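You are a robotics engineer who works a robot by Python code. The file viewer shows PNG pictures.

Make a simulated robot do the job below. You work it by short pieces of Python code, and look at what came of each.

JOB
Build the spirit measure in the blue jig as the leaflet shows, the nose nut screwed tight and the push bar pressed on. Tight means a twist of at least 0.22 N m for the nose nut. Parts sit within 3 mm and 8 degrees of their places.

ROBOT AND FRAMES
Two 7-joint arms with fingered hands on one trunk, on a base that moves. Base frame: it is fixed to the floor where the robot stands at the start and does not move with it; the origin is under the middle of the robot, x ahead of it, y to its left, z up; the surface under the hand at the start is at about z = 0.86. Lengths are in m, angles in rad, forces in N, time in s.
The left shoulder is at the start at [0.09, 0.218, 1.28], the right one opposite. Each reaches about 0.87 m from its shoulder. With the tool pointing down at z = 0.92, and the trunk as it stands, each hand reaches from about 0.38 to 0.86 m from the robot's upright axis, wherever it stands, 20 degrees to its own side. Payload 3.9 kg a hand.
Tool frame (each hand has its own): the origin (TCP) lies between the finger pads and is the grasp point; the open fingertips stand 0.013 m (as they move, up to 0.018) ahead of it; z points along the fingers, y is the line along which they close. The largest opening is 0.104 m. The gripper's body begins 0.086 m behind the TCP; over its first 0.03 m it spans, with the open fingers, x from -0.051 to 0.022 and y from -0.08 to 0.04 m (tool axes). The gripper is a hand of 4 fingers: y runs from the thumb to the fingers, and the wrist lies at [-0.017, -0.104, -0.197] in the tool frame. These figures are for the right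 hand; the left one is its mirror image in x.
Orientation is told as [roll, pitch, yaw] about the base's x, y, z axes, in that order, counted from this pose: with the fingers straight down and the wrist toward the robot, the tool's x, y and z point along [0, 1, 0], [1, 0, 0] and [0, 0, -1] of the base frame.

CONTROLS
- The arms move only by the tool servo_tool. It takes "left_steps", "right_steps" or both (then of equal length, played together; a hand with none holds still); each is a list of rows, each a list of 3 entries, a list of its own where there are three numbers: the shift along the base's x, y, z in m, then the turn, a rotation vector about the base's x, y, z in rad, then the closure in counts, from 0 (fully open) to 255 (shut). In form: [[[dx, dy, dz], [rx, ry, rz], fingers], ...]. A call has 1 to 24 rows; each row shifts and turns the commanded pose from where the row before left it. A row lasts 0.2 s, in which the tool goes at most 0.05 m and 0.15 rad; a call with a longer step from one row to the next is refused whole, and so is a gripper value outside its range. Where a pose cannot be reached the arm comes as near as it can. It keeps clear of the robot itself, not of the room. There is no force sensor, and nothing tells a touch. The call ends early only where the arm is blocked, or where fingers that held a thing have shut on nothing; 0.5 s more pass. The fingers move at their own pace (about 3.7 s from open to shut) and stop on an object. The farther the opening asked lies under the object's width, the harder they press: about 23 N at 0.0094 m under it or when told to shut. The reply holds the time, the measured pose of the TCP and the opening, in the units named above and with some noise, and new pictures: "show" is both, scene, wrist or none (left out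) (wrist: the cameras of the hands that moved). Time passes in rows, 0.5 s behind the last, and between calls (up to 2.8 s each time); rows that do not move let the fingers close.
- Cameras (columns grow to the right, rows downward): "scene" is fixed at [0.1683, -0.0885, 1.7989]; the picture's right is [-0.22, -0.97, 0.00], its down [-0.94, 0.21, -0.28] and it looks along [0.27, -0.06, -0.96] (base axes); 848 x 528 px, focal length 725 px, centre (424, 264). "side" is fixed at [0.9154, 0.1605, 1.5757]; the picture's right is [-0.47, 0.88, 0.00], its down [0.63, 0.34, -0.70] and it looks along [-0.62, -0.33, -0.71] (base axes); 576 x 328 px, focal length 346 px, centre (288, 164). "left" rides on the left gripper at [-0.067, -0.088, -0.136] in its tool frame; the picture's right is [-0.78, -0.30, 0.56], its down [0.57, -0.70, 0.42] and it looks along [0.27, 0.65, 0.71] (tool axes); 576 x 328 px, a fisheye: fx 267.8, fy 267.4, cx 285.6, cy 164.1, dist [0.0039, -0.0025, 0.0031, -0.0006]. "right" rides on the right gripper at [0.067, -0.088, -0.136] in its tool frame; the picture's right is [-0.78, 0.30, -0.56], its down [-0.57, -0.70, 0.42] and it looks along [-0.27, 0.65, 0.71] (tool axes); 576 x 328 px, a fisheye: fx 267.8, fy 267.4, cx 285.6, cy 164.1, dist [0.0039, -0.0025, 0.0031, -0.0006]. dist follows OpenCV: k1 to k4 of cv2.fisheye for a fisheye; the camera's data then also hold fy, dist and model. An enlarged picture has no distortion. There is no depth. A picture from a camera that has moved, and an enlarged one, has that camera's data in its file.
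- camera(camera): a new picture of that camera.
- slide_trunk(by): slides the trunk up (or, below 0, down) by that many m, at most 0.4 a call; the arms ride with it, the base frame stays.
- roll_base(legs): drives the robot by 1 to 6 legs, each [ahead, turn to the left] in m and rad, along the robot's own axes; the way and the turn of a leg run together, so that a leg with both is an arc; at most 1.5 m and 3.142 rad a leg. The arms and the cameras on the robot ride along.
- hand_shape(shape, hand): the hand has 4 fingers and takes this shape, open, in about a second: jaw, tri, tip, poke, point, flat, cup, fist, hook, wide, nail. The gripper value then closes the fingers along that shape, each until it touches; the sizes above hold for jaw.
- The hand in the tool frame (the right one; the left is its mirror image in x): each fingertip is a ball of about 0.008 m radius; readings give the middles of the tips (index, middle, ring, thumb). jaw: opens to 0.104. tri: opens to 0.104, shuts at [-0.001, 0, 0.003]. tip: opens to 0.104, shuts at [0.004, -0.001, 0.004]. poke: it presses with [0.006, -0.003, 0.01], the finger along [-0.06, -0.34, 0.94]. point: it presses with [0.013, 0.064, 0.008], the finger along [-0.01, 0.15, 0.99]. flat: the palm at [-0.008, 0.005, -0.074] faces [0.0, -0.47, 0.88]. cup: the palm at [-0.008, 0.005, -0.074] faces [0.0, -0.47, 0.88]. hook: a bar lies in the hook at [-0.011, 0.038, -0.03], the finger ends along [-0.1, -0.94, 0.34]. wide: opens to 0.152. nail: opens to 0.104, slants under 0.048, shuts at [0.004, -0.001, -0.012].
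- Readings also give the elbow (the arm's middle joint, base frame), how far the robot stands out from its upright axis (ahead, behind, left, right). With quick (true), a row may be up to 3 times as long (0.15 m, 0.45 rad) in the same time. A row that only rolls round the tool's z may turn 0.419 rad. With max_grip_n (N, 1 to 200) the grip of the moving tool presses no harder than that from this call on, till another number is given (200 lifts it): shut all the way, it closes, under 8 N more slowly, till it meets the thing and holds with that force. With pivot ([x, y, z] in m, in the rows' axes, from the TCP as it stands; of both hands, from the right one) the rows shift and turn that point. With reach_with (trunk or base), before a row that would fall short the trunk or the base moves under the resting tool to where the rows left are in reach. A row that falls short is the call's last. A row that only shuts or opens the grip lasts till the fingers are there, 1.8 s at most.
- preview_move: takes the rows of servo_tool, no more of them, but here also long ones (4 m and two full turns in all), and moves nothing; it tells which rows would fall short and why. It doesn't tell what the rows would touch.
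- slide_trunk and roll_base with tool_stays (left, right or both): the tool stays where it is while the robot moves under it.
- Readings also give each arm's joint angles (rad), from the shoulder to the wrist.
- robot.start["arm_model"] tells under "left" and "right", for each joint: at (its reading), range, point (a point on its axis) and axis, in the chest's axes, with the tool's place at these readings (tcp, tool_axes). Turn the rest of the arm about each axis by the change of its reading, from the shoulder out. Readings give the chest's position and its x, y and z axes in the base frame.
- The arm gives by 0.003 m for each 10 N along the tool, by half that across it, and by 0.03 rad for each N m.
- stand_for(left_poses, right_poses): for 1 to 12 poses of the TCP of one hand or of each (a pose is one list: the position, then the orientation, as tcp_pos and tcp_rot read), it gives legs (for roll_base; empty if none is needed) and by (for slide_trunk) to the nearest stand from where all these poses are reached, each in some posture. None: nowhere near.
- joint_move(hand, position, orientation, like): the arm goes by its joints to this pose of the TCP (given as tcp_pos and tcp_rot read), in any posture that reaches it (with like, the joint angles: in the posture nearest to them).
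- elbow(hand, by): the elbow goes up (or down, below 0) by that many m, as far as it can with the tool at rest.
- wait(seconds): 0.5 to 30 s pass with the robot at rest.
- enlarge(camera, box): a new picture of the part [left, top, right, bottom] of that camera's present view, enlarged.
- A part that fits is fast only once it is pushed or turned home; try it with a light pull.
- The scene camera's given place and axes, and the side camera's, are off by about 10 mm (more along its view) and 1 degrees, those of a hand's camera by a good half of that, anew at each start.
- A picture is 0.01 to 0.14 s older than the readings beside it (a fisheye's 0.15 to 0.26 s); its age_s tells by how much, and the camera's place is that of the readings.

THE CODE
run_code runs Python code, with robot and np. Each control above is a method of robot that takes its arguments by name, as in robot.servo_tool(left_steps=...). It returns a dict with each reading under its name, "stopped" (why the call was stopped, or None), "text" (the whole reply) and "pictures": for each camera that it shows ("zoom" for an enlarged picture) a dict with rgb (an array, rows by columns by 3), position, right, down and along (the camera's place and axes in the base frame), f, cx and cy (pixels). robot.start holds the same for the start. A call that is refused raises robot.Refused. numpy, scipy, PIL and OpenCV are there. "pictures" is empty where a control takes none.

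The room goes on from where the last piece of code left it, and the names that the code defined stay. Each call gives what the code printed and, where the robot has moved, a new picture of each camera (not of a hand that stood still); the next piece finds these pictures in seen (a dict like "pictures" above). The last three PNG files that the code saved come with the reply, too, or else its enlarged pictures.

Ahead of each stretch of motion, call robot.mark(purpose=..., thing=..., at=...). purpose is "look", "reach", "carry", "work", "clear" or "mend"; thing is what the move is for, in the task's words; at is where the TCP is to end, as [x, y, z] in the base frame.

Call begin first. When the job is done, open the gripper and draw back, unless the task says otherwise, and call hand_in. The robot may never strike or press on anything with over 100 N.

Request:
begin()

```text
The code runs in /workdir/runs/start0.
time: 0.0
left_tcp_pos: [0.6135, 0.058, 1.2126]
left_tcp_rot: [0.0, 0.001, 0.0]
left_grip_width: 0.1038
left_shape: jaw
left_fingertips: [[-0.0121, 0.0586, 0.0028], [0.0113, 0.0598, 0.0034], [0.0347, 0.06, 0.0], [-0.0003, -0.0596, 0.0012]]
left_joint angles: [1.431, 0.892, -0.857, 1.552, -2.039, 1.559, -2.274]
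left_elbow: [0.3395, 0.3606, 1.3075]
right_tcp_pos: [0.4732, -0.4127, 1.0833]
right_tcp_rot: [0.001, -0.001, 0.001]
right_grip_width: 0.1035
right_shape: jaw
right_fingertips: [[0.0118, 0.059, 0.0027], [-0.011, 0.0599, 0.0041], [-0.0352, 0.0586, 0.0], [-0.0001, -0.0595, 0.0008]]
right_joint angles: [-0.003, 2.555, -0.672, 2.197, 0.316, 0.105, 1.967]
right_elbow: [0.0921, -0.3979, 1.4924]
trunk travel left (down, up): [-0.716, 0.224]
robot x, y, heading: [0.0019, 0.0018, -0.004]
stands out: [0.69, 0.235, 0.435, 0.503]
chest position: [-0.0004, -0.0006, 1.2625]
chest axes: [[1.0, 0.0, -0.0002], [0.0, 1.0, 0.0001], [0.0002, -0.0001, 1.0]]
at 0 s; pictures: scene, right, left, side
```

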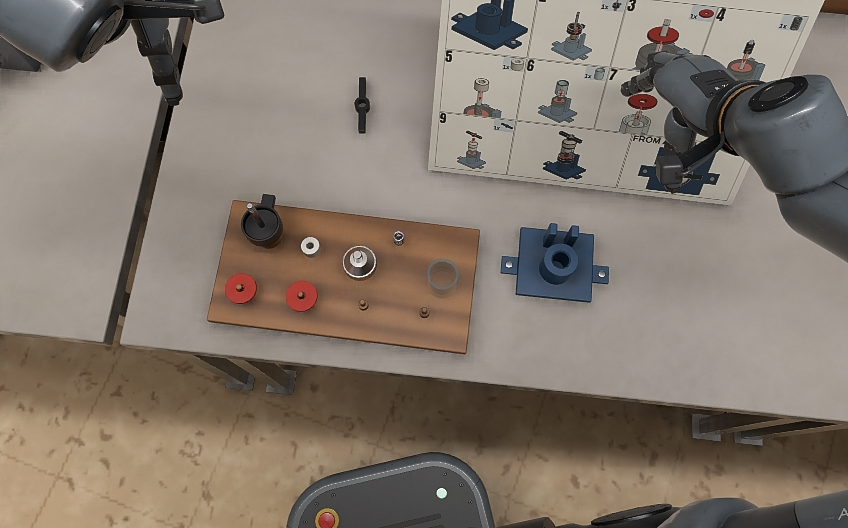

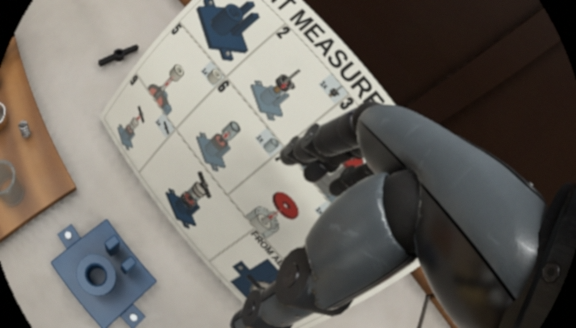

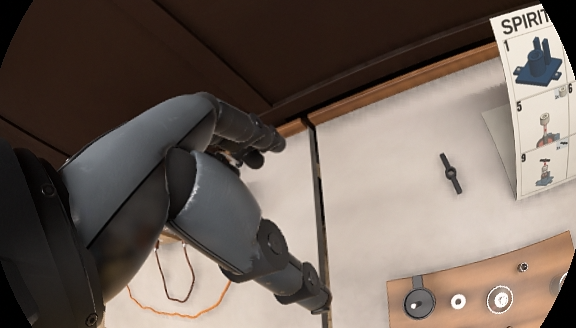

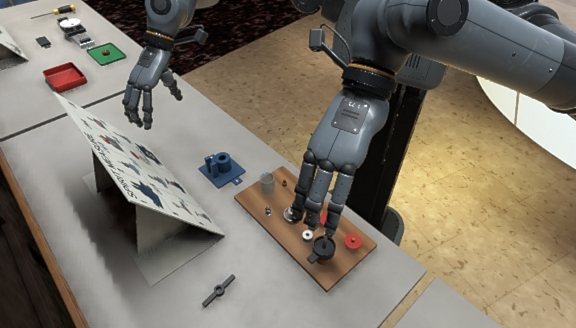

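```python
import numpy as np
from PIL import Image
print(robot.start.keys())
print(robot.start['arm_model'])
def zoom(cam,box,name=None):
    r=robot.enlarge(camera=cam,box=box)
    p=r['pictures']['zoom']
    if name: Image.fromarray(p['rgb']).save(name)
    return p
p=zoom('scene',[420,0,640,130],'z1.png');print(p['rgb'].shape,{k:v for k,v in p.items() if k!='rgb'})
p=zoom('scene',[610,0,830,130],'z2.png')
p=zoom('scene',[420,90,750,215],'z3.png')
```

```text
dict_keys(['stopped', 'text', 'time', 'left_tcp_pos', 'left_tcp_rot', 'left_grip_width', 'left_shape', 'left_fingertips', 'left_joint angles', 'left_elbow', 'right_tcp_pos', 'right_tcp_rot', 'right_grip_width', 'right_shape', 'right_fingertips', 'right_joint angles', 'right_elbow', 'trunk travel left (down, up)', 'robot x, y, heading', 'stands out', 'chest position', 'chest axes', 'pictures', 'arm_model'])
{'left': {'at': [1.43187, 0.89117, -0.85713, 1.55142, -2.03872, 1.5584, -2.27364], 'range': [[-1.15192, 2.96706], [-0.40143, 2.56563], [-2.56563, 2.56563], [0.03491, 2.51327], [-2.86234, 2.86234], [-2.00713, 2.00713], [-3.00197, 3.00197]], 'point': [[0.0698, 0.1536, 0.0001], [0.0901, 0.2179, 0.017], [0.1615, 0.2671, 0.0217], [0.343, 0.3587, 0.0441], [0.4244, 0.2928, 0.0869], [0.5082, 0.0762, 0.1465], [0.5413, 0.0762, 0.1026]], 'axis': [[0.0001, -0.9554, -0.2954], [0.1384, -0.2926, 0.9462], [-0.8223, -0.5664, -0.0549], [0.2567, -0.2832, -0.9241], [-0.5237, 0.7628, -0.3793], [0.6092, 0.6465, 0.4592], [-0.602, 0.0, 0.7985]], 'slides': [False, False, False, False, False, False, False], 'tcp': [0.6127, 0.0594, -0.05], 'tool_axes': [[-0.0001, 1.0, -0.0001], [1.0, 0.0001, 0.0002], [0.0002, -0.0001, -1.0]]}, 'right': {'at': [-0.00419, 2.55569, -0.67178, 2.19772, 0.31503, 0.10455, 1.96734], 'range': [[-1.15192, 2.96706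], [-0.40143, 2.56563], [-2.56563, 2.56563], [0.03491, 2.51327], [-2.86234, 2.86234], [-2.00713, 2.00713], [-3.00197, 3.00197]], 'point': [[0.0698, -0.1534, 0.0001], [0.0697, -0.2229, 0.0001], [0.0699, -0.2709, 0.0724], [0.0937, -0.3983, 0.2307], [0.1762, -0.4312, 0.1608], [0.3677, -0.4298, 0.0165], [0.4008, -0.4298, -0.0274]], 'axis': [[-0.0001, -0.9553, 0.2956], [-1.0, 0.0012, 0.0037], [0.0024, -0.5529, 0.8333], [0.6248, 0.6514, 0.4304], [0.6309, -0.0964, -0.7699], [0.7366, 0.3861, 0.5553], [0.602, -0.0002, -0.7985]], 'slides': [False, False, False, False, False, False, False], 'tcp': [0.4722, -0.4131, -0.18], 'tool_axes': [[0.0001, 1.0, -0.0001], [1.0, -0.0001, 0.0002], [0.0002, -0.0001, -1.0]]}}
(528, 848, 3) {'position': array([ 0.1683, -0.0885,  1.7989]), 'right': array([-0.2231, -0.9748,  0.    ]), 'down': array([-0.9365,  0.2143, -0.2775]), 'along': array([ 0.2706, -0.0619, -0.9607]), 'f': 2795.8, 'cx': 15.4, 'cy': 1017.6, 'age_s': 0.078}
at 0 s; pictures: z1.png, z2.png, z3.png
```

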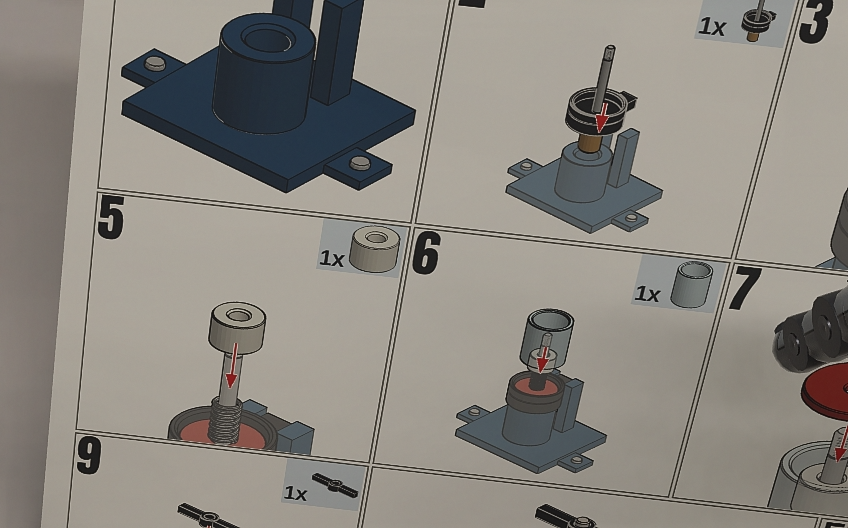

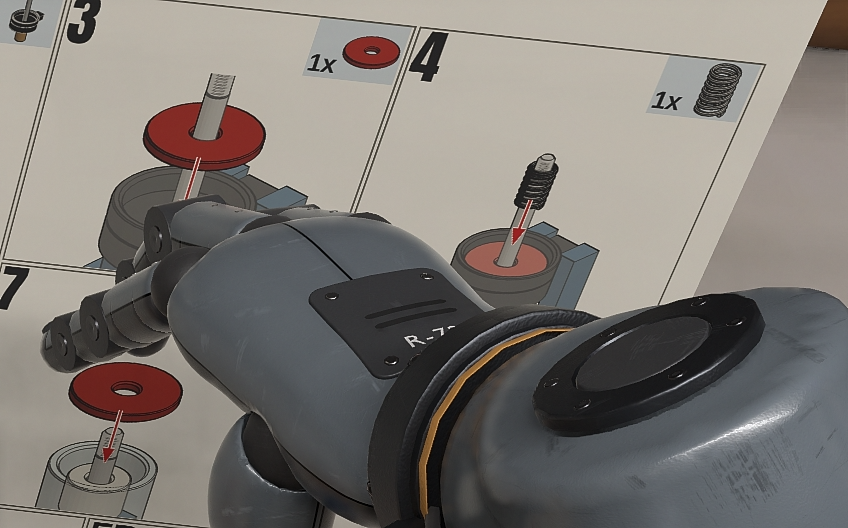

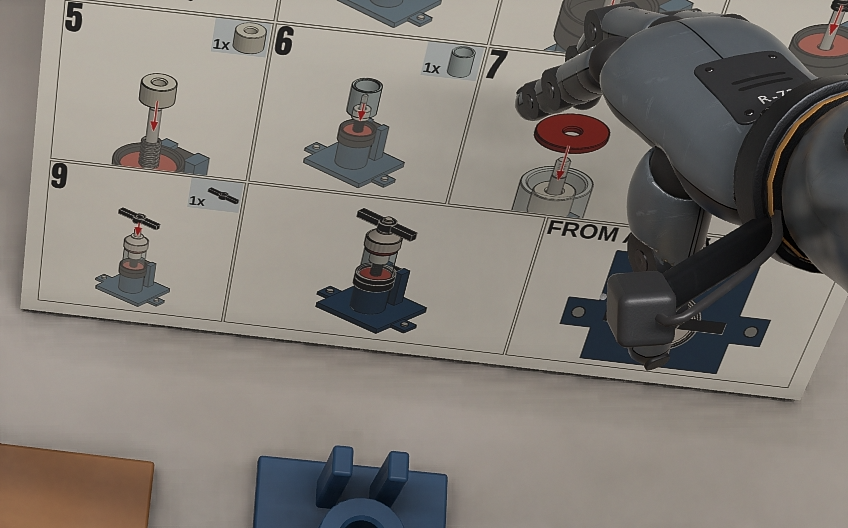

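```python
p=zoom('scene',[210,185,350,325],'z1.png')
p=zoom('scene',[330,215,480,330],'z2.png')
p=zoom('scene',[490,215,630,310],'z3.png')
```

```text
at 0 s; pictures: z1.png, z2.png, z3.png
```

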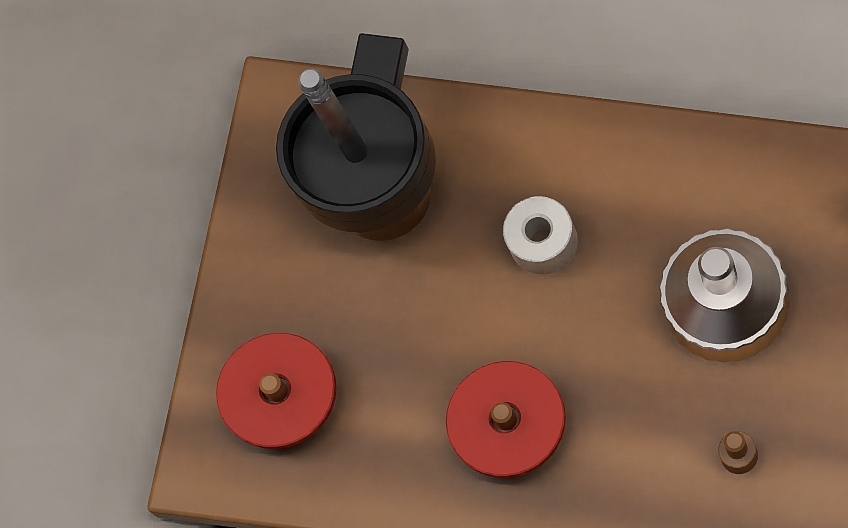

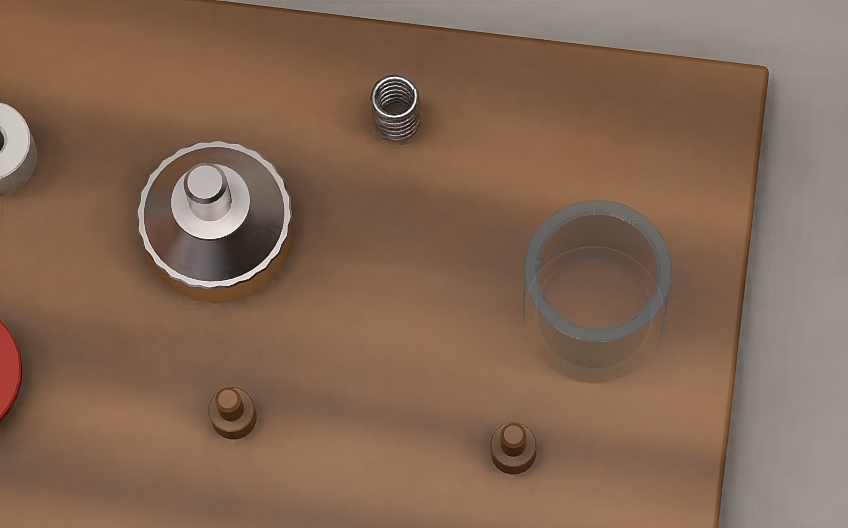

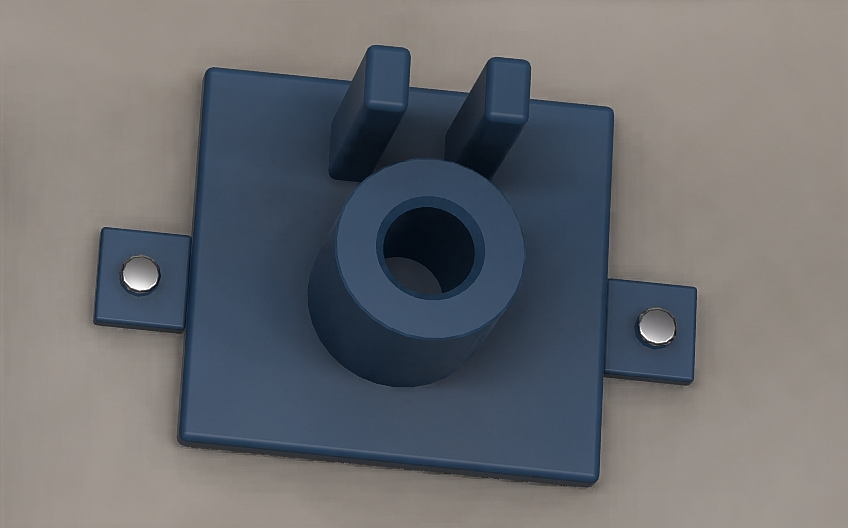

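```python
p=zoom('side',[280,200,380,270],'z1.png')
p=zoom('side',[235,165,325,230],'z2.png')
p=zoom('side',[180,140,270,195],'z3.png')
```

```text
at 0 s; pictures: z1.png, z2.png, z3.png
```

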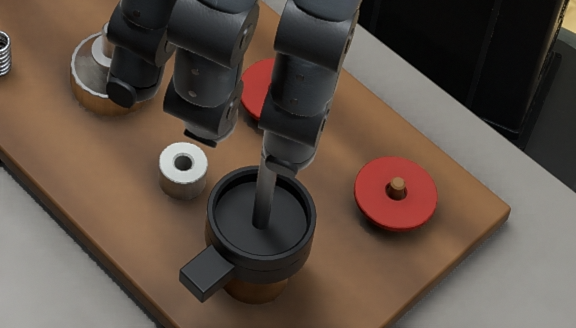

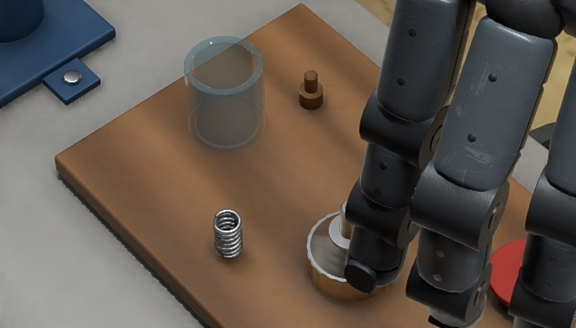

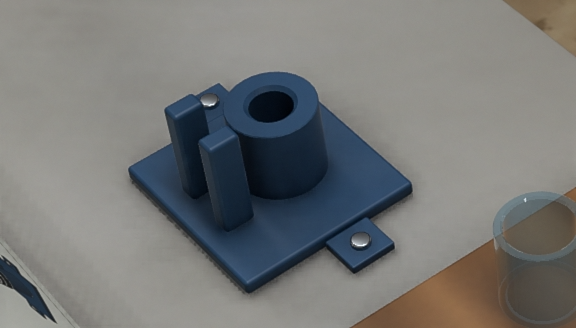

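```python
p=zoom('scene',[440,110,600,185],'z1.png')
p=zoom('scene',[625,125,745,205],'z2.png')
p=zoom('scene',[310,65,430,145],'z3.png')
```

```text
at 0 s; pictures: z1.png, z2.png, z3.png
```

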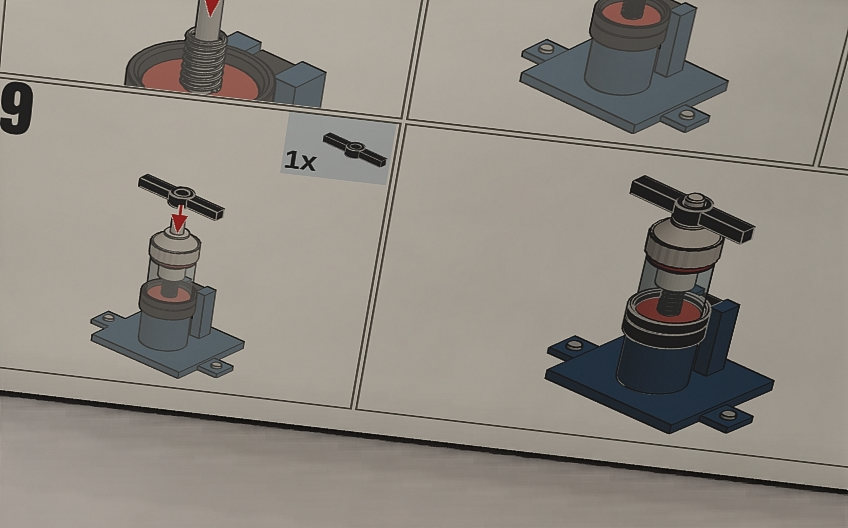

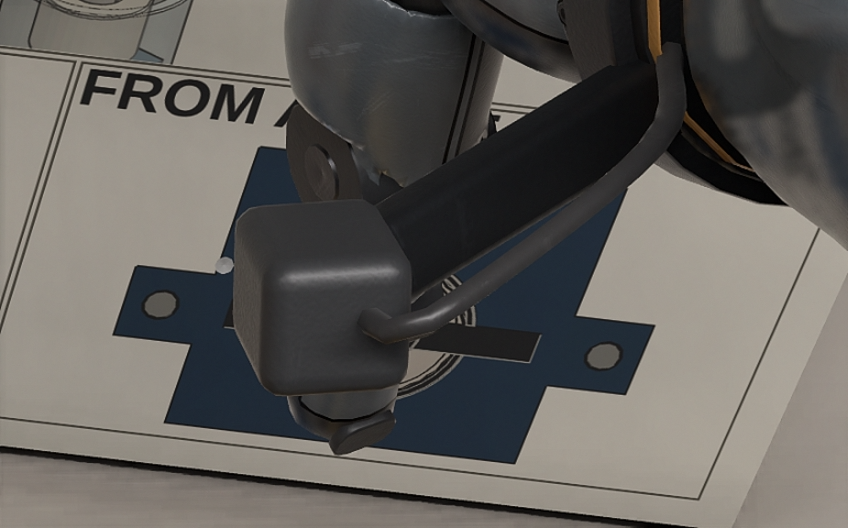

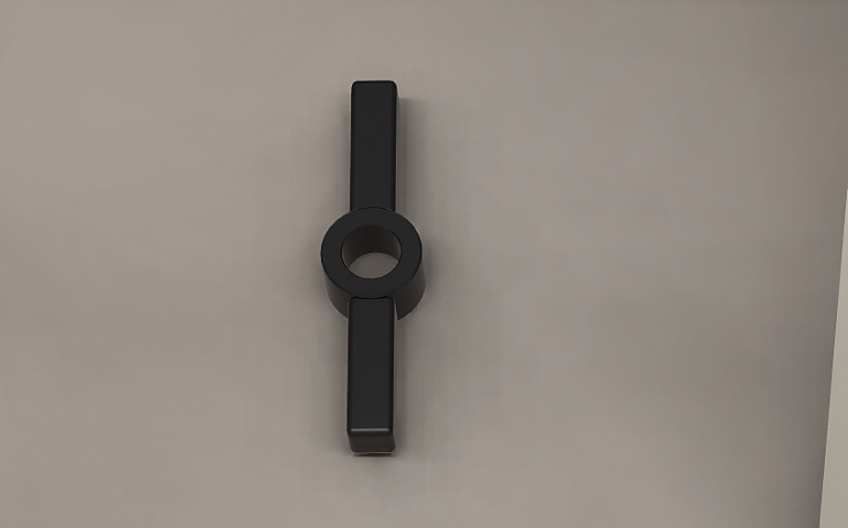

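```python
p=zoom('right',[200,140,400,328],'z1.png')
p=zoom('left',[390,250,560,328],'z2.png')
p=zoom('side',[40,80,230,240],'z3.png')
```

```text
at 0 s; pictures: z1.png, z2.png, z3.png
```

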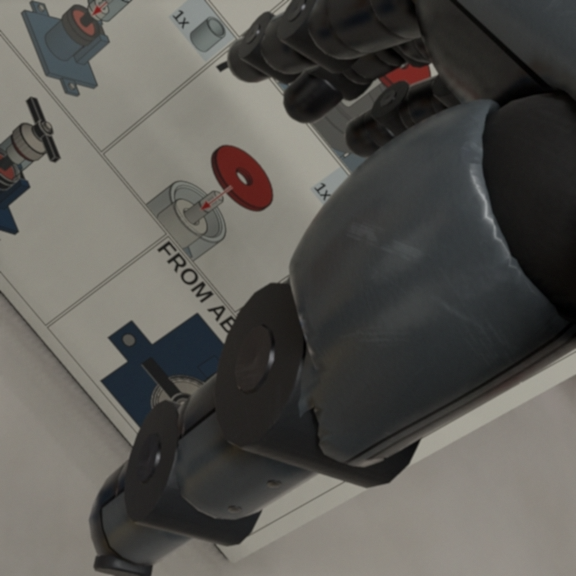

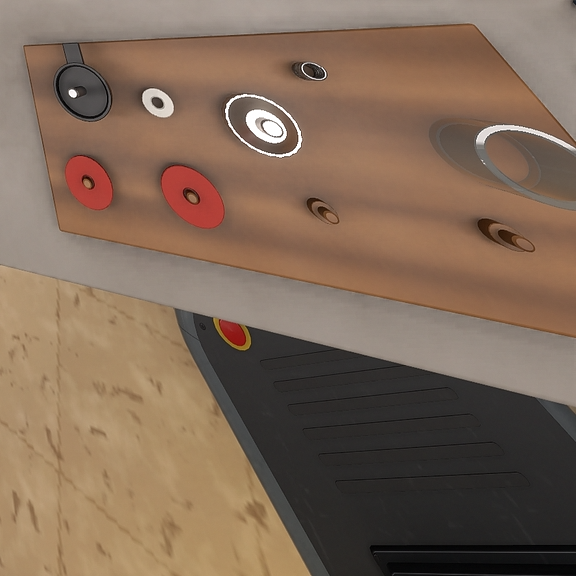

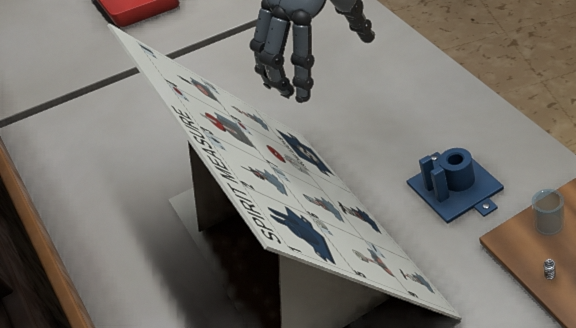

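```python
import cv2, scipy, pickle
from scipy.spatial.transform import Rotation as Rot
from scipy.optimize import least_squares
np.set_printoptions(precision=4,suppress=True,linewidth=160)
for i in range(4):
    r=robot.camera(camera='right')
    p=r['pictures']['right']
    print({k:v for k,v in p.items() if k!='rgb'})
print(r.keys()); print(r['text'])
for c in ['scene','side','left']:
    p=robot.start['pictures'][c]; print(c,{k:v for k,v in p.items() if k!='rgb'})
p=zoom('right',[40,210,170,328],'z1.png');print({k:v for k,v in p.items() if k!='rgb'},p['rgb'].shape)
p=zoom('left',[395,280,450,328],'z2.png');print({k:v for k,v in p.items() if k!='rgb'},p['rgb'].shape)
p=zoom('right',[0,90,70,230],'z3.png');print({k:v for k,v in p.items() if k!='rgb'},p['rgb'].shape)
```

```text
{'position': array([ 0.3844, -0.3472,  1.219 ]), 'right': array([ 0.2964, -0.7765,  0.556 ]), 'down': array([-0.7017, -0.572 , -0.4247]), 'along': array([ 0.6479, -0.2644, -0.7144]), 'f': 267.8, 'cx': 285.6, 'cy': 164.1, 'fy': 267.4, 'dist': array([ 0.0039, -0.0025,  0.0031, -0.0006]), 'model': 'fisheye', 'age_s': 0.186}
{'position': array([ 0.3844, -0.3472,  1.219 ]), 'right': array([ 0.2964, -0.7765,  0.556 ]), 'down': array([-0.7017, -0.572 , -0.4247]), 'along': array([ 0.6479, -0.2644, -0.7144]), 'f': 267.8, 'cx': 285.6, 'cy': 164.1, 'fy': 267.4, 'dist': array([ 0.0039, -0.0025,  0.0031, -0.0006]), 'model': 'fisheye', 'age_s': 0.186}
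{'position': array([ 0.3844, -0.3472,  1.219 ]), 'right': array([ 0.2964, -0.7765,  0.556 ]), 'down': array([-0.7017, -0.572 , -0.4247]), 'along': array([ 0.6479, -0.2644, -0.7144]), 'f': 267.8, 'cx': 285.6, 'cy': 164.1, 'fy': 267.4, 'dist': array([ 0.0039, -0.0025,  0.0031, -0.0006]), 'model': 'fisheye', 'age_s': 0.186}
{'position': array([ 0.3844, -0.3472,  1.219 ]), 'right': array([ 0.2964, -0.7765,  0.556 ]), 'down': array([-0.7017, -0.572 , -0.4247]), 'along': array([ 0.6479, -0.2644, -0.7144]), 'f': 267.8, 'cx': 285.6, 'cy': 164.1, 'fy': 267.4, 'dist': array([ 0.0039, -0.0025,  0.0031, -0.0006]), 'model': 'fisheye', 'age_s': 0.186}
dict_keys(['stopped', 'text', 'taken', 'pictures'])
taken
scene {'position': array([ 0.1683, -0.0885,  1.7989]), 'right': array([-0.2231, -0.9748,  0.    ]), 'down': array([-0.9365,  0.2143, -0.2775]), 'along': array([ 0.2706, -0.0619, -0.9607]), 'f': 725.3, 'cx': 424.0, 'cy': 264.0, 'age_s': 0.078}
side {'position': array([0.9154, 0.1605, 1.5757]), 'right': array([-0.4749,  0.88  ,  0.    ]), 'down': array([ 0.6269,  0.3383, -0.7018]), 'along': array([-0.6176, -0.3333, -0.7124]), 'f': 346.5, 'cx': 288.0, 'cy': 164.0, 'age_s': 0.073}
left {'position': array([ 0.5246, -0.0092,  1.35  ]), 'right': array([-0.2962, -0.7754, -0.5577]), 'down': array([-0.7018,  0.5727, -0.4236]), 'along': array([ 0.6479,  0.2659, -0.7138]), 'f': 267.8, 'cx': 285.6, 'cy': 164.1, 'fy': 267.4, 'dist': array([ 0.0039, -0.0025,  0.0031, -0.0006]), 'model': 'fisheye', 'age_s': 0.219}
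{'position': array([ 0.3844, -0.3472,  1.219 ]), 'right': array([ 0.2964, -0.7765,  0.556 ]), 'down': array([-0.7017, -0.572 , -0.4247]), 'along': array([ 0.6479, -0.2644, -0.7144]), 'f': 497.7, 'cx': 807.3, 'cy': -28.1, 'age_s': 0.186} (576, 576, 3)
{'position': array([ 0.5246, -0.0092,  1.35  ]), 'right': array([-0.2962, -0.7754, -0.5577]), 'down': array([-0.7018,  0.5727, -0.4236]), 'along': array([ 0.6479,  0.2659, -0.7138]), 'f': 1571.2, 'cx': -729.5, 'cy': -750.3, 'age_s': 0.219} (576, 576, 3)
{'position': array([ 0.3844, -0.3472,  1.219 ]), 'right': array([ 0.2964, -0.7765,  0.556 ]), 'down': array([-0.7017, -0.572 , -0.4247]), 'along': array([ 0.6479, -0.2644, -0.7144]), 'f': 626.3, 'cx': 1202.2, 'cy': 306.2, 'age_s': 0.186} (576, 576, 3)
at 0 s; pictures: z1.png, z2.png, z3.png
```

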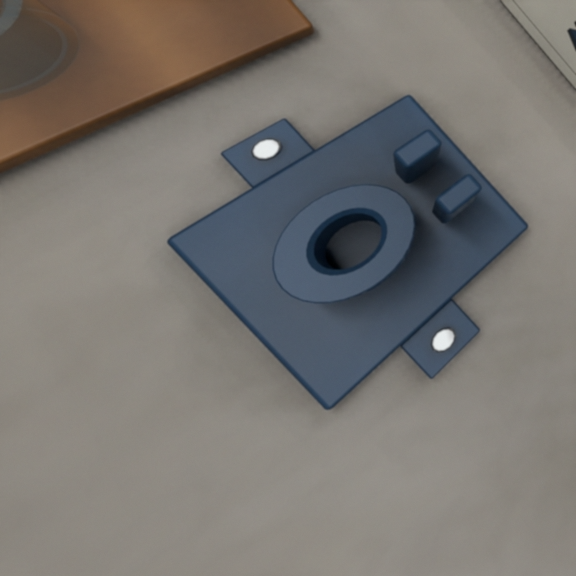

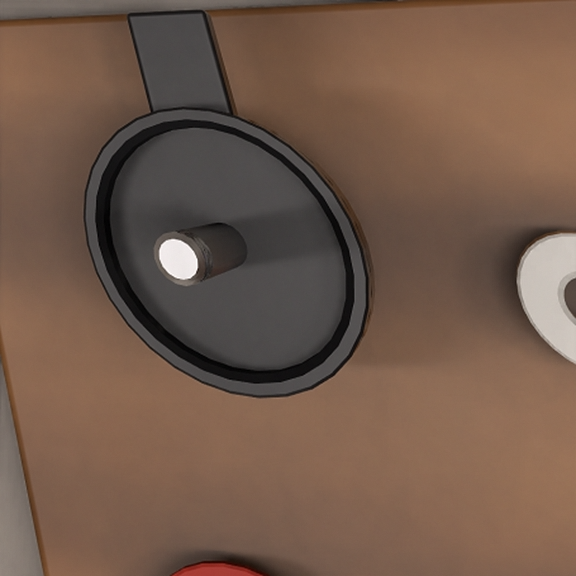

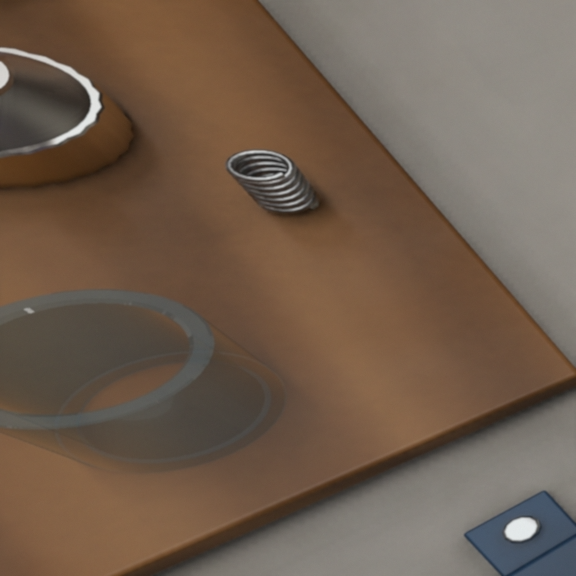

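```python
PICS={}
def Z(key,cam,box,save=None):
    p=dict(zoom(cam,box,save)); p['cam']=cam; PICS[key]=p; return p
Z('sA','scene',[210,185,350,325]);Z('sB','scene',[330,215,480,330]);Z('sC','scene',[490,215,630,310]);Z('sD','scene',[310,65,430,145]);Z('sE','scene',[420,90,750,215])
Z('dA','side',[280,200,380,270]);Z('dB','side',[235,165,325,230]);Z('dC','side',[180,140,270,195])
Z('lA','left',[390,250,560,328]);Z('lB','left',[395,280,450,328]);Z('rA','right',[40,210,170,328]);Z('rB','right',[0,90,70,230])
Z('dD','side',[160,225,280,315],'z1.png');Z('lC','left',[430,140,530,210],'z2.png');Z('rC','right',[85,35,150,130],'z3.png');
```

```text
at 0 s; pictures: z1.png, z2.png, z3.png
```

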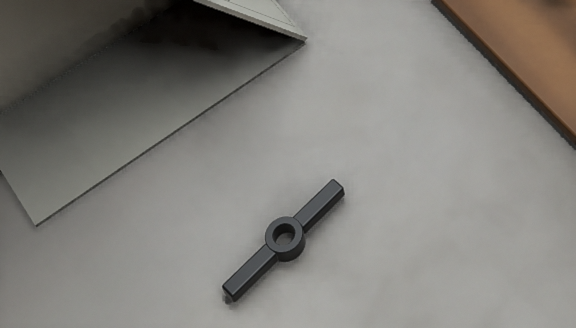

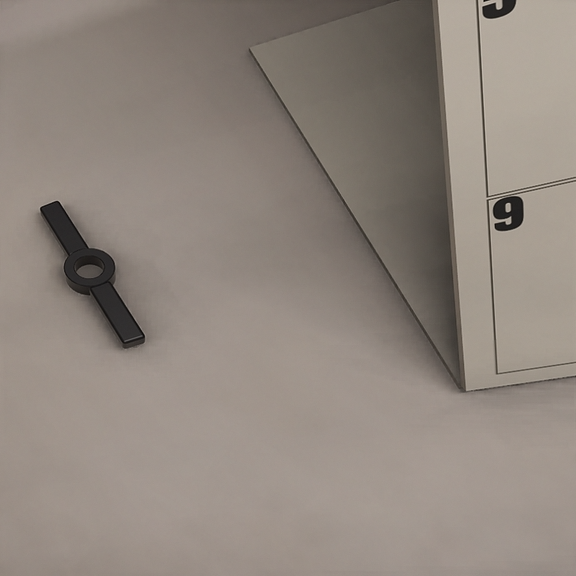

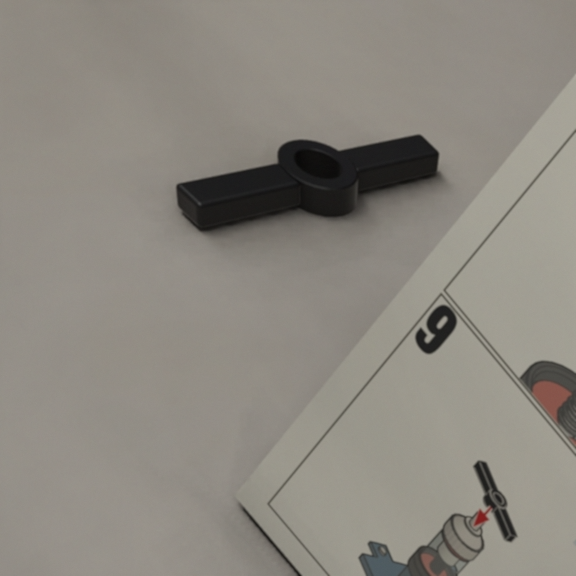

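```python
OBS=[]
def add(key,**kw):
    for n,uv in kw.items(): OBS.append((key,n,np.array(uv,float)))
add('sA',rod0=(310,78),rim0=(351,143),sleeve=(538,229),nuttop=(715,264),peg1=(270,384),seal1=(276,390),peg2=(502,413),seal2=(506,418),peg3=(735,441))
add('sB',nuttop=(205,182),peg3=(228,399),peg4=(513,433),spring=(395,96),glass=(598,271))
add('sC',scL=(141,273),scR=(657,327),jig=(430,248))
add('sD',bar=(371.5,252))
add('sE',lf1=(39,300),lf9=(51,162))
add('dA',sleeve=(183,162),peg1=(398,183),rim0=(261,214),seal1=(396,192))
add('dB',glass=(224,65),peg4=(310,75),spring=(228,219),scL=(72,77))
add('dC',scL=(360,239),scR=(209,99),jig=(271,104))
add('dD',bar=(284,235),lfb=(36,225))
add('lA',rod0=(72,93),sleeve=(158,102),nuttop=(272,128),spring=(313,71),peg1=(88,183),peg2=(192,197),peg3=(331,217),peg4=(524,244))
add('lB',rod0=(178,259),rim0=(226,252))
add('lC',bar=(89.5,267.5),lf1=(497,373),lf9=(487,199),lfb=(250,48))
add('rA',scL=(266,149),scR=(443,340),jig=(345,243))
add('rB',spring=(260,165),scL=(521,529))
add('rC',bar=(317,163),lf1=(269,504),lf9=(441,294))
CAMS=['scene','side','left','right']
CAL={c:np.zeros(6) for c in CAMS}
def campose(p,cal=None):
    cal=CAL if cal is None else cal
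    R=np.array([p['right'],p['down'],p['along']],float).T
    u,s,vt=np.linalg.svd(R);R=u@vt
    d=cal[p['cam']]
    return np.array(p['position'])+R@d[:3], R@Rot.from_rotvec(d[3:]).as_matrix()
def proj(p,X,cal=None):
    C,R=campose(p,cal); q=(np.atleast_2d(X)-C)@R
    uv=np.c_[p['f']*q[:,0]/q[:,2]+p['cx'],p['f']*q[:,1]/q[:,2]+p['cy']]
    return uv if np.ndim(X)>1 else uv[0]
def ray(p,uv,cal=None):
    C,R=campose(p,cal); d=R@np.array([(uv[0]-p['cx'])/p['f'],(uv[1]-p['cy'])/p['f'],1]); return C,d/np.linalg.norm(d)
def onz(p,uv,z):
    if isinstance(p,str):p=PICS[p]
    C,d=ray(p,uv); return C+d*(z-C[2])/d[2]
def tri(obs):
    A=np.zeros((3,3));b=np.zeros(3);rs=[]
    for k,uv in obs:
        C,d=ray(PICS[k],uv);M=np.eye(3)-np.outer(d,d);A+=M;b+=M@C;rs.append((C,M))
    X=np.linalg.solve(A,b); return X,[round(1000*np.linalg.norm(M@(X-C)),2) for C,M in rs]
LEVEL=[('peg1','peg2'),('peg1','peg3'),('peg1','peg4'),('scL','scR'),('seal1','seal2')]
VERT=[('rod0','rim0')]
def bundle():
    global CAL,PT
    names=sorted({n for _,n,_ in OBS})
    X0=np.array([tri([(k,uv) for k,n,uv in OBS if n==m])[0] for m in names])
    def res(x):
        cal={c:x[6*i:6*i+6] for i,c in enumerate(CAMS)};P=dict(zip(names,x[24:].reshape(-1,3)));r=[]
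        for k,n,uv in OBS: r+=list((proj(PICS[k],P[n],cal)-uv)/1.0)
        for c in CAMS:
            s=1 if c in('scene','side') else .55
            r+=list(cal[c][:3]/(np.array([.006,.006,.01])*s))+list(cal[c][3:]/(.011*s))
        for a,b in LEVEL:r.append((P[a][2]-P[b][2])/.0002)
        for a,b in VERT:r+=list((P[a][:2]-P[b][:2])/.0002)
        return np.array(r)
    s=least_squares(res,np.r_[np.concatenate([CAL[c] for c in CAMS]),X0.ravel()],x_scale=.001)
    CAL={c:s.x[6*i:6*i+6] for i,c in enumerate(CAMS)};PT=dict(zip(names,s.x[24:].reshape(-1,3)))
    cov=np.linalg.inv(s.jac.T@s.jac);sd=np.sqrt(np.diag(cov))[24:].reshape(-1,3)
    for c in CAMS:print(c,CAL[c])
    for n,e in zip(names,sd):print(n,PT[n],e*1000)
    rr=s.fun[:2*len(OBS)].reshape(-1,2);print('rms',rr.std(),[(OBS[i][:2],rr[i].round(1)) for i in range(len(OBS)) if np.abs(rr[i]).max()>1.5])
bundle()
```

```text
scene [-0.0022  0.0019  0.      0.0131  0.0007  0.0028]
side [ 0.0043 -0.0061 -0.0027 -0.0072  0.0017 -0.0012]
left [ 0.0008  0.0029 -0.0039 -0.0065 -0.0069  0.0012]
right [ 0.0027 -0.0022  0.012   0.0014  0.0109  0.0117]
bar [ 0.6971 -0.1173  0.868 ] [3.7892 2.5988 5.2861]
glass [ 0.4097 -0.1667  0.9146] [2.9094 2.4361 4.9066]
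jig [ 0.3965 -0.3204  0.9051] [3.0043 2.9434 5.0216]
lf1 [ 0.5781 -0.1968  0.8664] [3.2618 2.5572 5.2177]
lf9 [ 0.6186 -0.2122  0.9424] [3.3334 2.511  4.5797]
lfb [ 0.7594 -0.2544  0.8584] [4.2121 2.9705 5.4615]
nuttop [ 0.4594 -0.066   0.9143] [2.9347 2.4754 4.9243]
peg1 [0.4594 0.0923 0.8899] [3.0515 3.156  5.0346]
peg2 [0.4315 0.0166 0.8899] [2.9849 2.7805 5.0378]
peg3 [ 0.4036 -0.0591  0.8899] [2.9461 2.5222 5.0363]
peg4 [ 0.3757 -0.1348  0.89  ] [2.9654 2.464  5.0369]
rim0 [0.5258 0.0458 0.9232] [3.0556 2.8633 4.77  ]
rod0 [0.5261 0.0458 0.9845] [3.0271 2.8441 4.4368]
scL [ 0.4174 -0.2616  0.8623] [3.0176 2.7239 5.3491]
scR [ 0.3762 -0.3797  0.8623] [3.1475 3.3688 5.3587]
seal1 [0.4593 0.0923 0.8819] [3.067  3.1559 5.1346]
seal2 [0.4315 0.0164 0.8819] [3.0025 2.7829 5.1385]
sleeve [ 0.4957 -0.0072  0.8847] [3.0343 2.6864 5.0905]
spring [ 0.48   -0.1241  0.8925] [2.9634 2.4384 5.018 ]
rms 0.6109814652301915 [(('sA', 'rim0'), array([0.8, 1.7])), (('sE', 'lf9'), array([ 0.4, -1.7])), (('lB', 'rim0'), array([-1.4, -2.1]))]
at 0 s; pictures: none, as the robot has not moved
```

```python
R0=np.array([[0,1,0],[1,0,0],[0,0,-1.]]).T
def toolR(rpy): return Rot.from_euler('xyz',rpy).as_matrix()@R0
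def mark_pts(p,pts,name,col=(0,255,0),sc=1):
    im=p['rgb'].copy()
    if sc!=1: im=cv2.resize(im,None,fx=sc,fy=sc,interpolation=cv2.INTER_CUBIC)
    for X in pts:
        uv=proj(p,np.array(X))*sc-.5;C,R=campose(p);rad=.008*p['f']/((X-C)@R[:,2])*sc
        cv2.circle(im,(int(uv[0]*16),int(uv[1]*16)),int(rad*16),col,1,cv2.LINE_AA,4)
        cv2.circle(im,(int(uv[0]*16),int(uv[1]*16)),24,col,-1,cv2.LINE_AA,4)
    Image.fromarray(im).save(name)
S=robot.start
T=np.array([0.4726,-0.4131,1.0828])
tips=[T+R0@np.array(t) for t in S['right_fingertips']]
mark_pts(Z('sH','scene',[595,50,735,200]),tips,'z1.png')
mark_pts(Z('dH','side',[105,75,205,135]),tips,'z2.png',sc=2)
mark_pts(Z('rH','right',[270,110,380,220]),tips,'z3.png')
```

```text
at 0 s; pictures: z1.png, z2.png, z3.png
```

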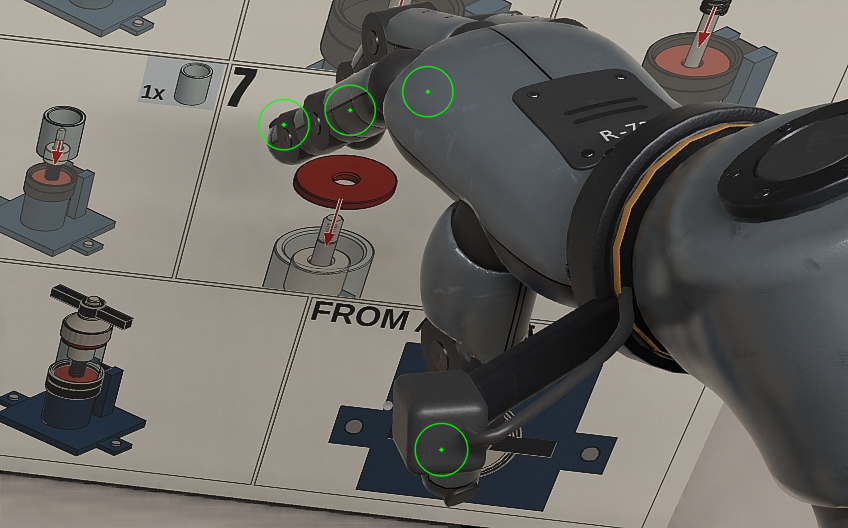

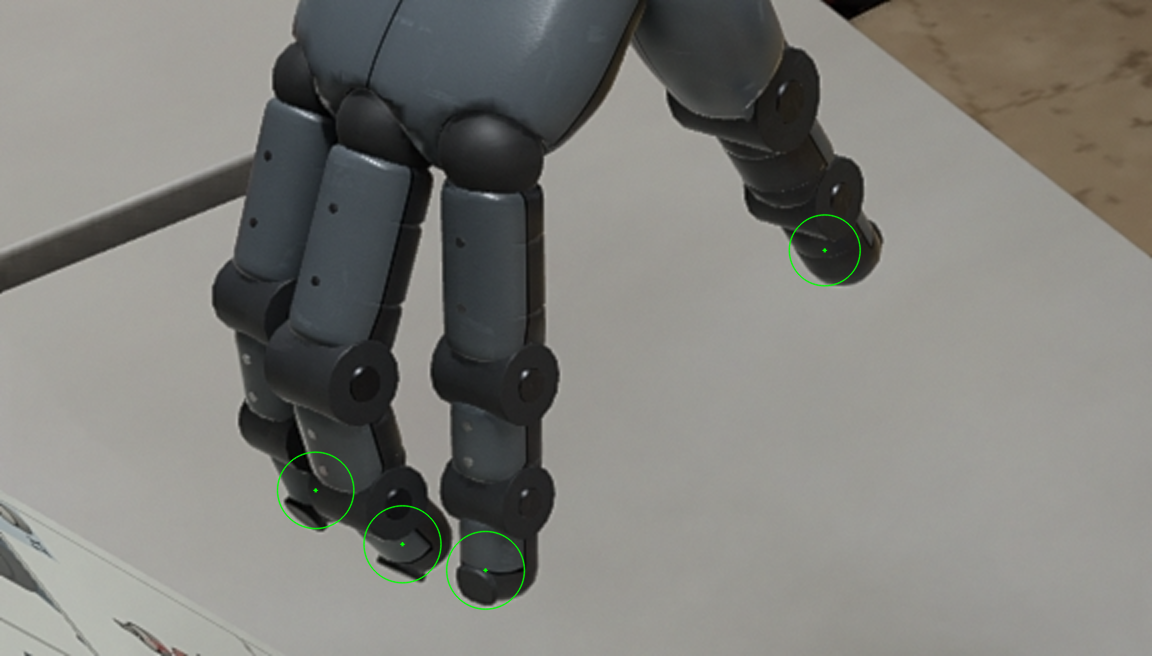

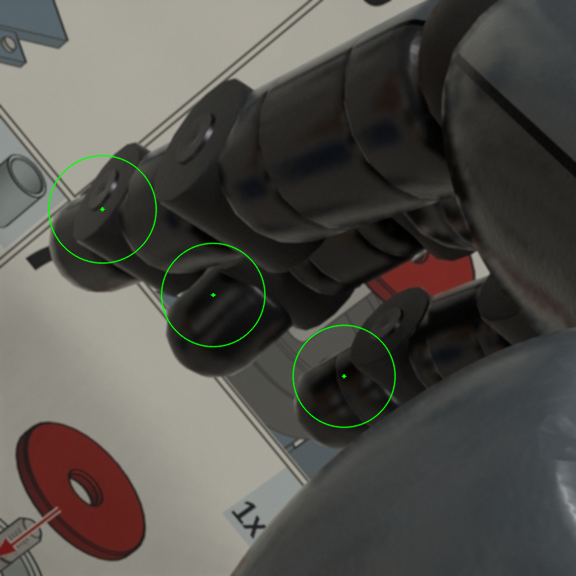

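```python
TL=np.array([0.6129,0.0586,1.2128])
tipsL=[TL+R0@np.array(t) for t in S['left_fingertips']]
KNOWN={'ri':tips[0],'rm':tips[1],'rr':tips[2],'rt':tips[3],'li':tipsL[0],'lm':tipsL[1],'lr':tipsL[2],'lt':tipsL[3]}
add('rH',ri=(102,241),rm=(217,326),rr=(343,397))
add('dH',rt=(421,125),ri=(250,281.5))
add('sH',ri=(292,141),rm=(358,129))
POSEERR={}
def campose(p,cal=None):
    cal=CAL if cal is None else cal
    R=np.array([p['right'],p['down'],p['along']],float).T
    u,s,vt=np.linalg.svd(R);R=u@vt
    d=cal[p['cam']]
    g=(p['cam'],)+tuple(p['position'])
    if g in cal: d=d+cal[g]
    return np.array(p['position'])+R@d[:3], R@Rot.from_rotvec(d[3:]).as_matrix()
def bundle(verbose=True):
    global CAL,PT
    names=sorted({n for _,n,_ in OBS})
    X0=np.array([KNOWN[m] if m in KNOWN else tri([(k,uv) for k,n,uv in OBS if n==m])[0] for m in names])
    G=CAMS+sorted({(PICS[k]['cam'],)+tuple(PICS[k]['position']) for k,_,_ in OBS if PICS[k]['cam'] in('left','right')});N=6*len(G)
    def res(x):
        cal={c:x[6*i:6*i+6] for i,c in enumerate(G)};P=dict(zip(names,x[N:].reshape(-1,3)));r=[];cp={}
        for k,n,uv in OBS:
            p=PICS[k]
            if k not in cp: cp[k]=campose(p,cal)
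            q=(P[n]-cp[k][0])@cp[k][1]
            r+=list((p['f']*q[:2]/q[2]+[p['cx'],p['cy']]-uv)/(2.5 if n in KNOWN else 1.0))
        for c in CAMS:
            s=1 if c in('scene','side') else .55
            r+=list(cal[c][:3]/(np.array([.006,.006,.01])*s))+list(cal[c][3:]/(.011*s))
        for g in G[4:]: r+=list(cal[g][:3]/.0006)+list(cal[g][3:]/.001)
        for a,b in LEVEL:r.append((P[a][2]-P[b][2])/.0002)
        for a,b in VERT:r+=list((P[a][:2]-P[b][:2])/.0002)
        for n in names:
            if n in KNOWN:r+=list((P[n]-KNOWN[n])/.0008)
        return np.array(r)
    s=least_squares(res,np.r_[np.concatenate([CAL.get(c,np.zeros(6)) for c in G]),X0.ravel()],x_scale=.001)
    CAL={c:s.x[6*i:6*i+6] for i,c in enumerate(G)};PT=dict(zip(names,s.x[N:].reshape(-1,3)))
    cov=np.linalg.inv(s.jac.T@s.jac);sd=np.sqrt(np.diag(cov))[N:].reshape(-1,3)
    for c in G:print(c if c in CAMS else c[0]+'*',CAL[c])
    if verbose:
      for n,e in zip(names,sd):print(n,PT[n],(e*1000).round(1),((PT[n]-KNOWN[n])*1000).round(1) if n in KNOWN else '')
    rr=s.fun[:2*len(OBS)].reshape(-1,2);print('rms',rr.std(),[(OBS[i][:2],rr[i].round(1)) for i in range(len(OBS)) if np.abs(rr[i]).max()>1.8])
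bundle()
mark_pts(Z('sHl','scene',[120,30,240,120]),tipsL,'z1.png')
mark_pts(Z('dHl','side',[275,190,365,245]),tipsL,'z2.png',sc=2)
mark_pts(Z('lH','left',[200,110,300,210]),tipsL,'z3.png')
```

```text
scene [-0.0022 -0.0021  0.0014  0.0136 -0.0008 -0.0004]
side [ 0.0042 -0.0049 -0.005  -0.007  -0.0002 -0.0033]
left [-0.0009  0.0006 -0.0026 -0.0073 -0.0084 -0.0011]
right [ 0.0029 -0.0051  0.0137  0.0059  0.0114  0.0114]
left* [-0.      0.     -0.     -0.0002 -0.0002 -0.    ]
right* [ 0.0001 -0.0002  0.0002  0.0002  0.0003  0.0003]
bar [ 0.7003 -0.1161  0.8707] [1.8 1.7 2.2] 
glass [ 0.4138 -0.1662  0.9171] [1.3 1.4 1.9] 
jig [ 0.4011 -0.3194  0.9079] [1.1 1.  1.9] 
lf1 [ 0.5818 -0.1957  0.869 ] [1.3 1.3 2. ] 
lf9 [ 0.6221 -0.2109  0.9446] [1.3 1.2 1.6] 
lfb [ 0.7629 -0.2527  0.8609] [1.9 1.6 2.5] 
nuttop [ 0.4631 -0.0657  0.9167] [1.5 1.8 2.1] 
peg1 [0.4626 0.0922 0.8924] [2.  2.6 2. ] 
peg2 [0.4351 0.0166 0.8923] [1.8 2.2 2. ] 
peg3 [ 0.4075 -0.059   0.8923] [1.6 1.9 2. ] 
peg4 [ 0.3799 -0.1346  0.8924] [1.5 1.6 2. ] 
ri [ 0.5312 -0.4017  1.0799] [0.6 0.5 0.6] [-0.4 -0.4 -0.2]
rim0 [0.5289 0.046  0.9256] [1.8 2.3 2. ] 
rm [ 0.532  -0.4246  1.0789] [0.6 0.6 0.7] [-0.5 -0.5  0.2]
rod0 [0.5292 0.046  0.9867] [1.8 2.3 1.9] 
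rr [ 0.5318 -0.4477  1.083 ] [0.7 0.6 0.6] [0.6 0.6 0.2]
rt [ 0.413  -0.4129  1.0817] [0.7 0.7 0.7] [-0.1  0.3 -0.3]
scL [ 0.4219 -0.2608  0.8651] [1.2 1.1 2.1] 
scR [ 0.3811 -0.3785  0.8651] [1.2 1.1 2.1] 
seal1 [0.4625 0.0922 0.8843] [2.  2.6 2.3] 
seal2 [0.435  0.0164 0.8843] [1.8 2.2 2.3] 
sleeve [ 0.4992 -0.0069  0.8872] [1.7 2.1 2.1] 
spring [ 0.4839 -0.1236  0.8948] [1.4 1.5 1.9] 
rms 0.6117789513701096 [(('sA', 'rim0'), array([0.9, 1.8])), (('dB', 'spring'), array([-1. ,  1.8])), (('lB', 'rim0'), array([-1.4, -2. ]))]
at 0 s; pictures: z1.png, z2.png, z3.png
```

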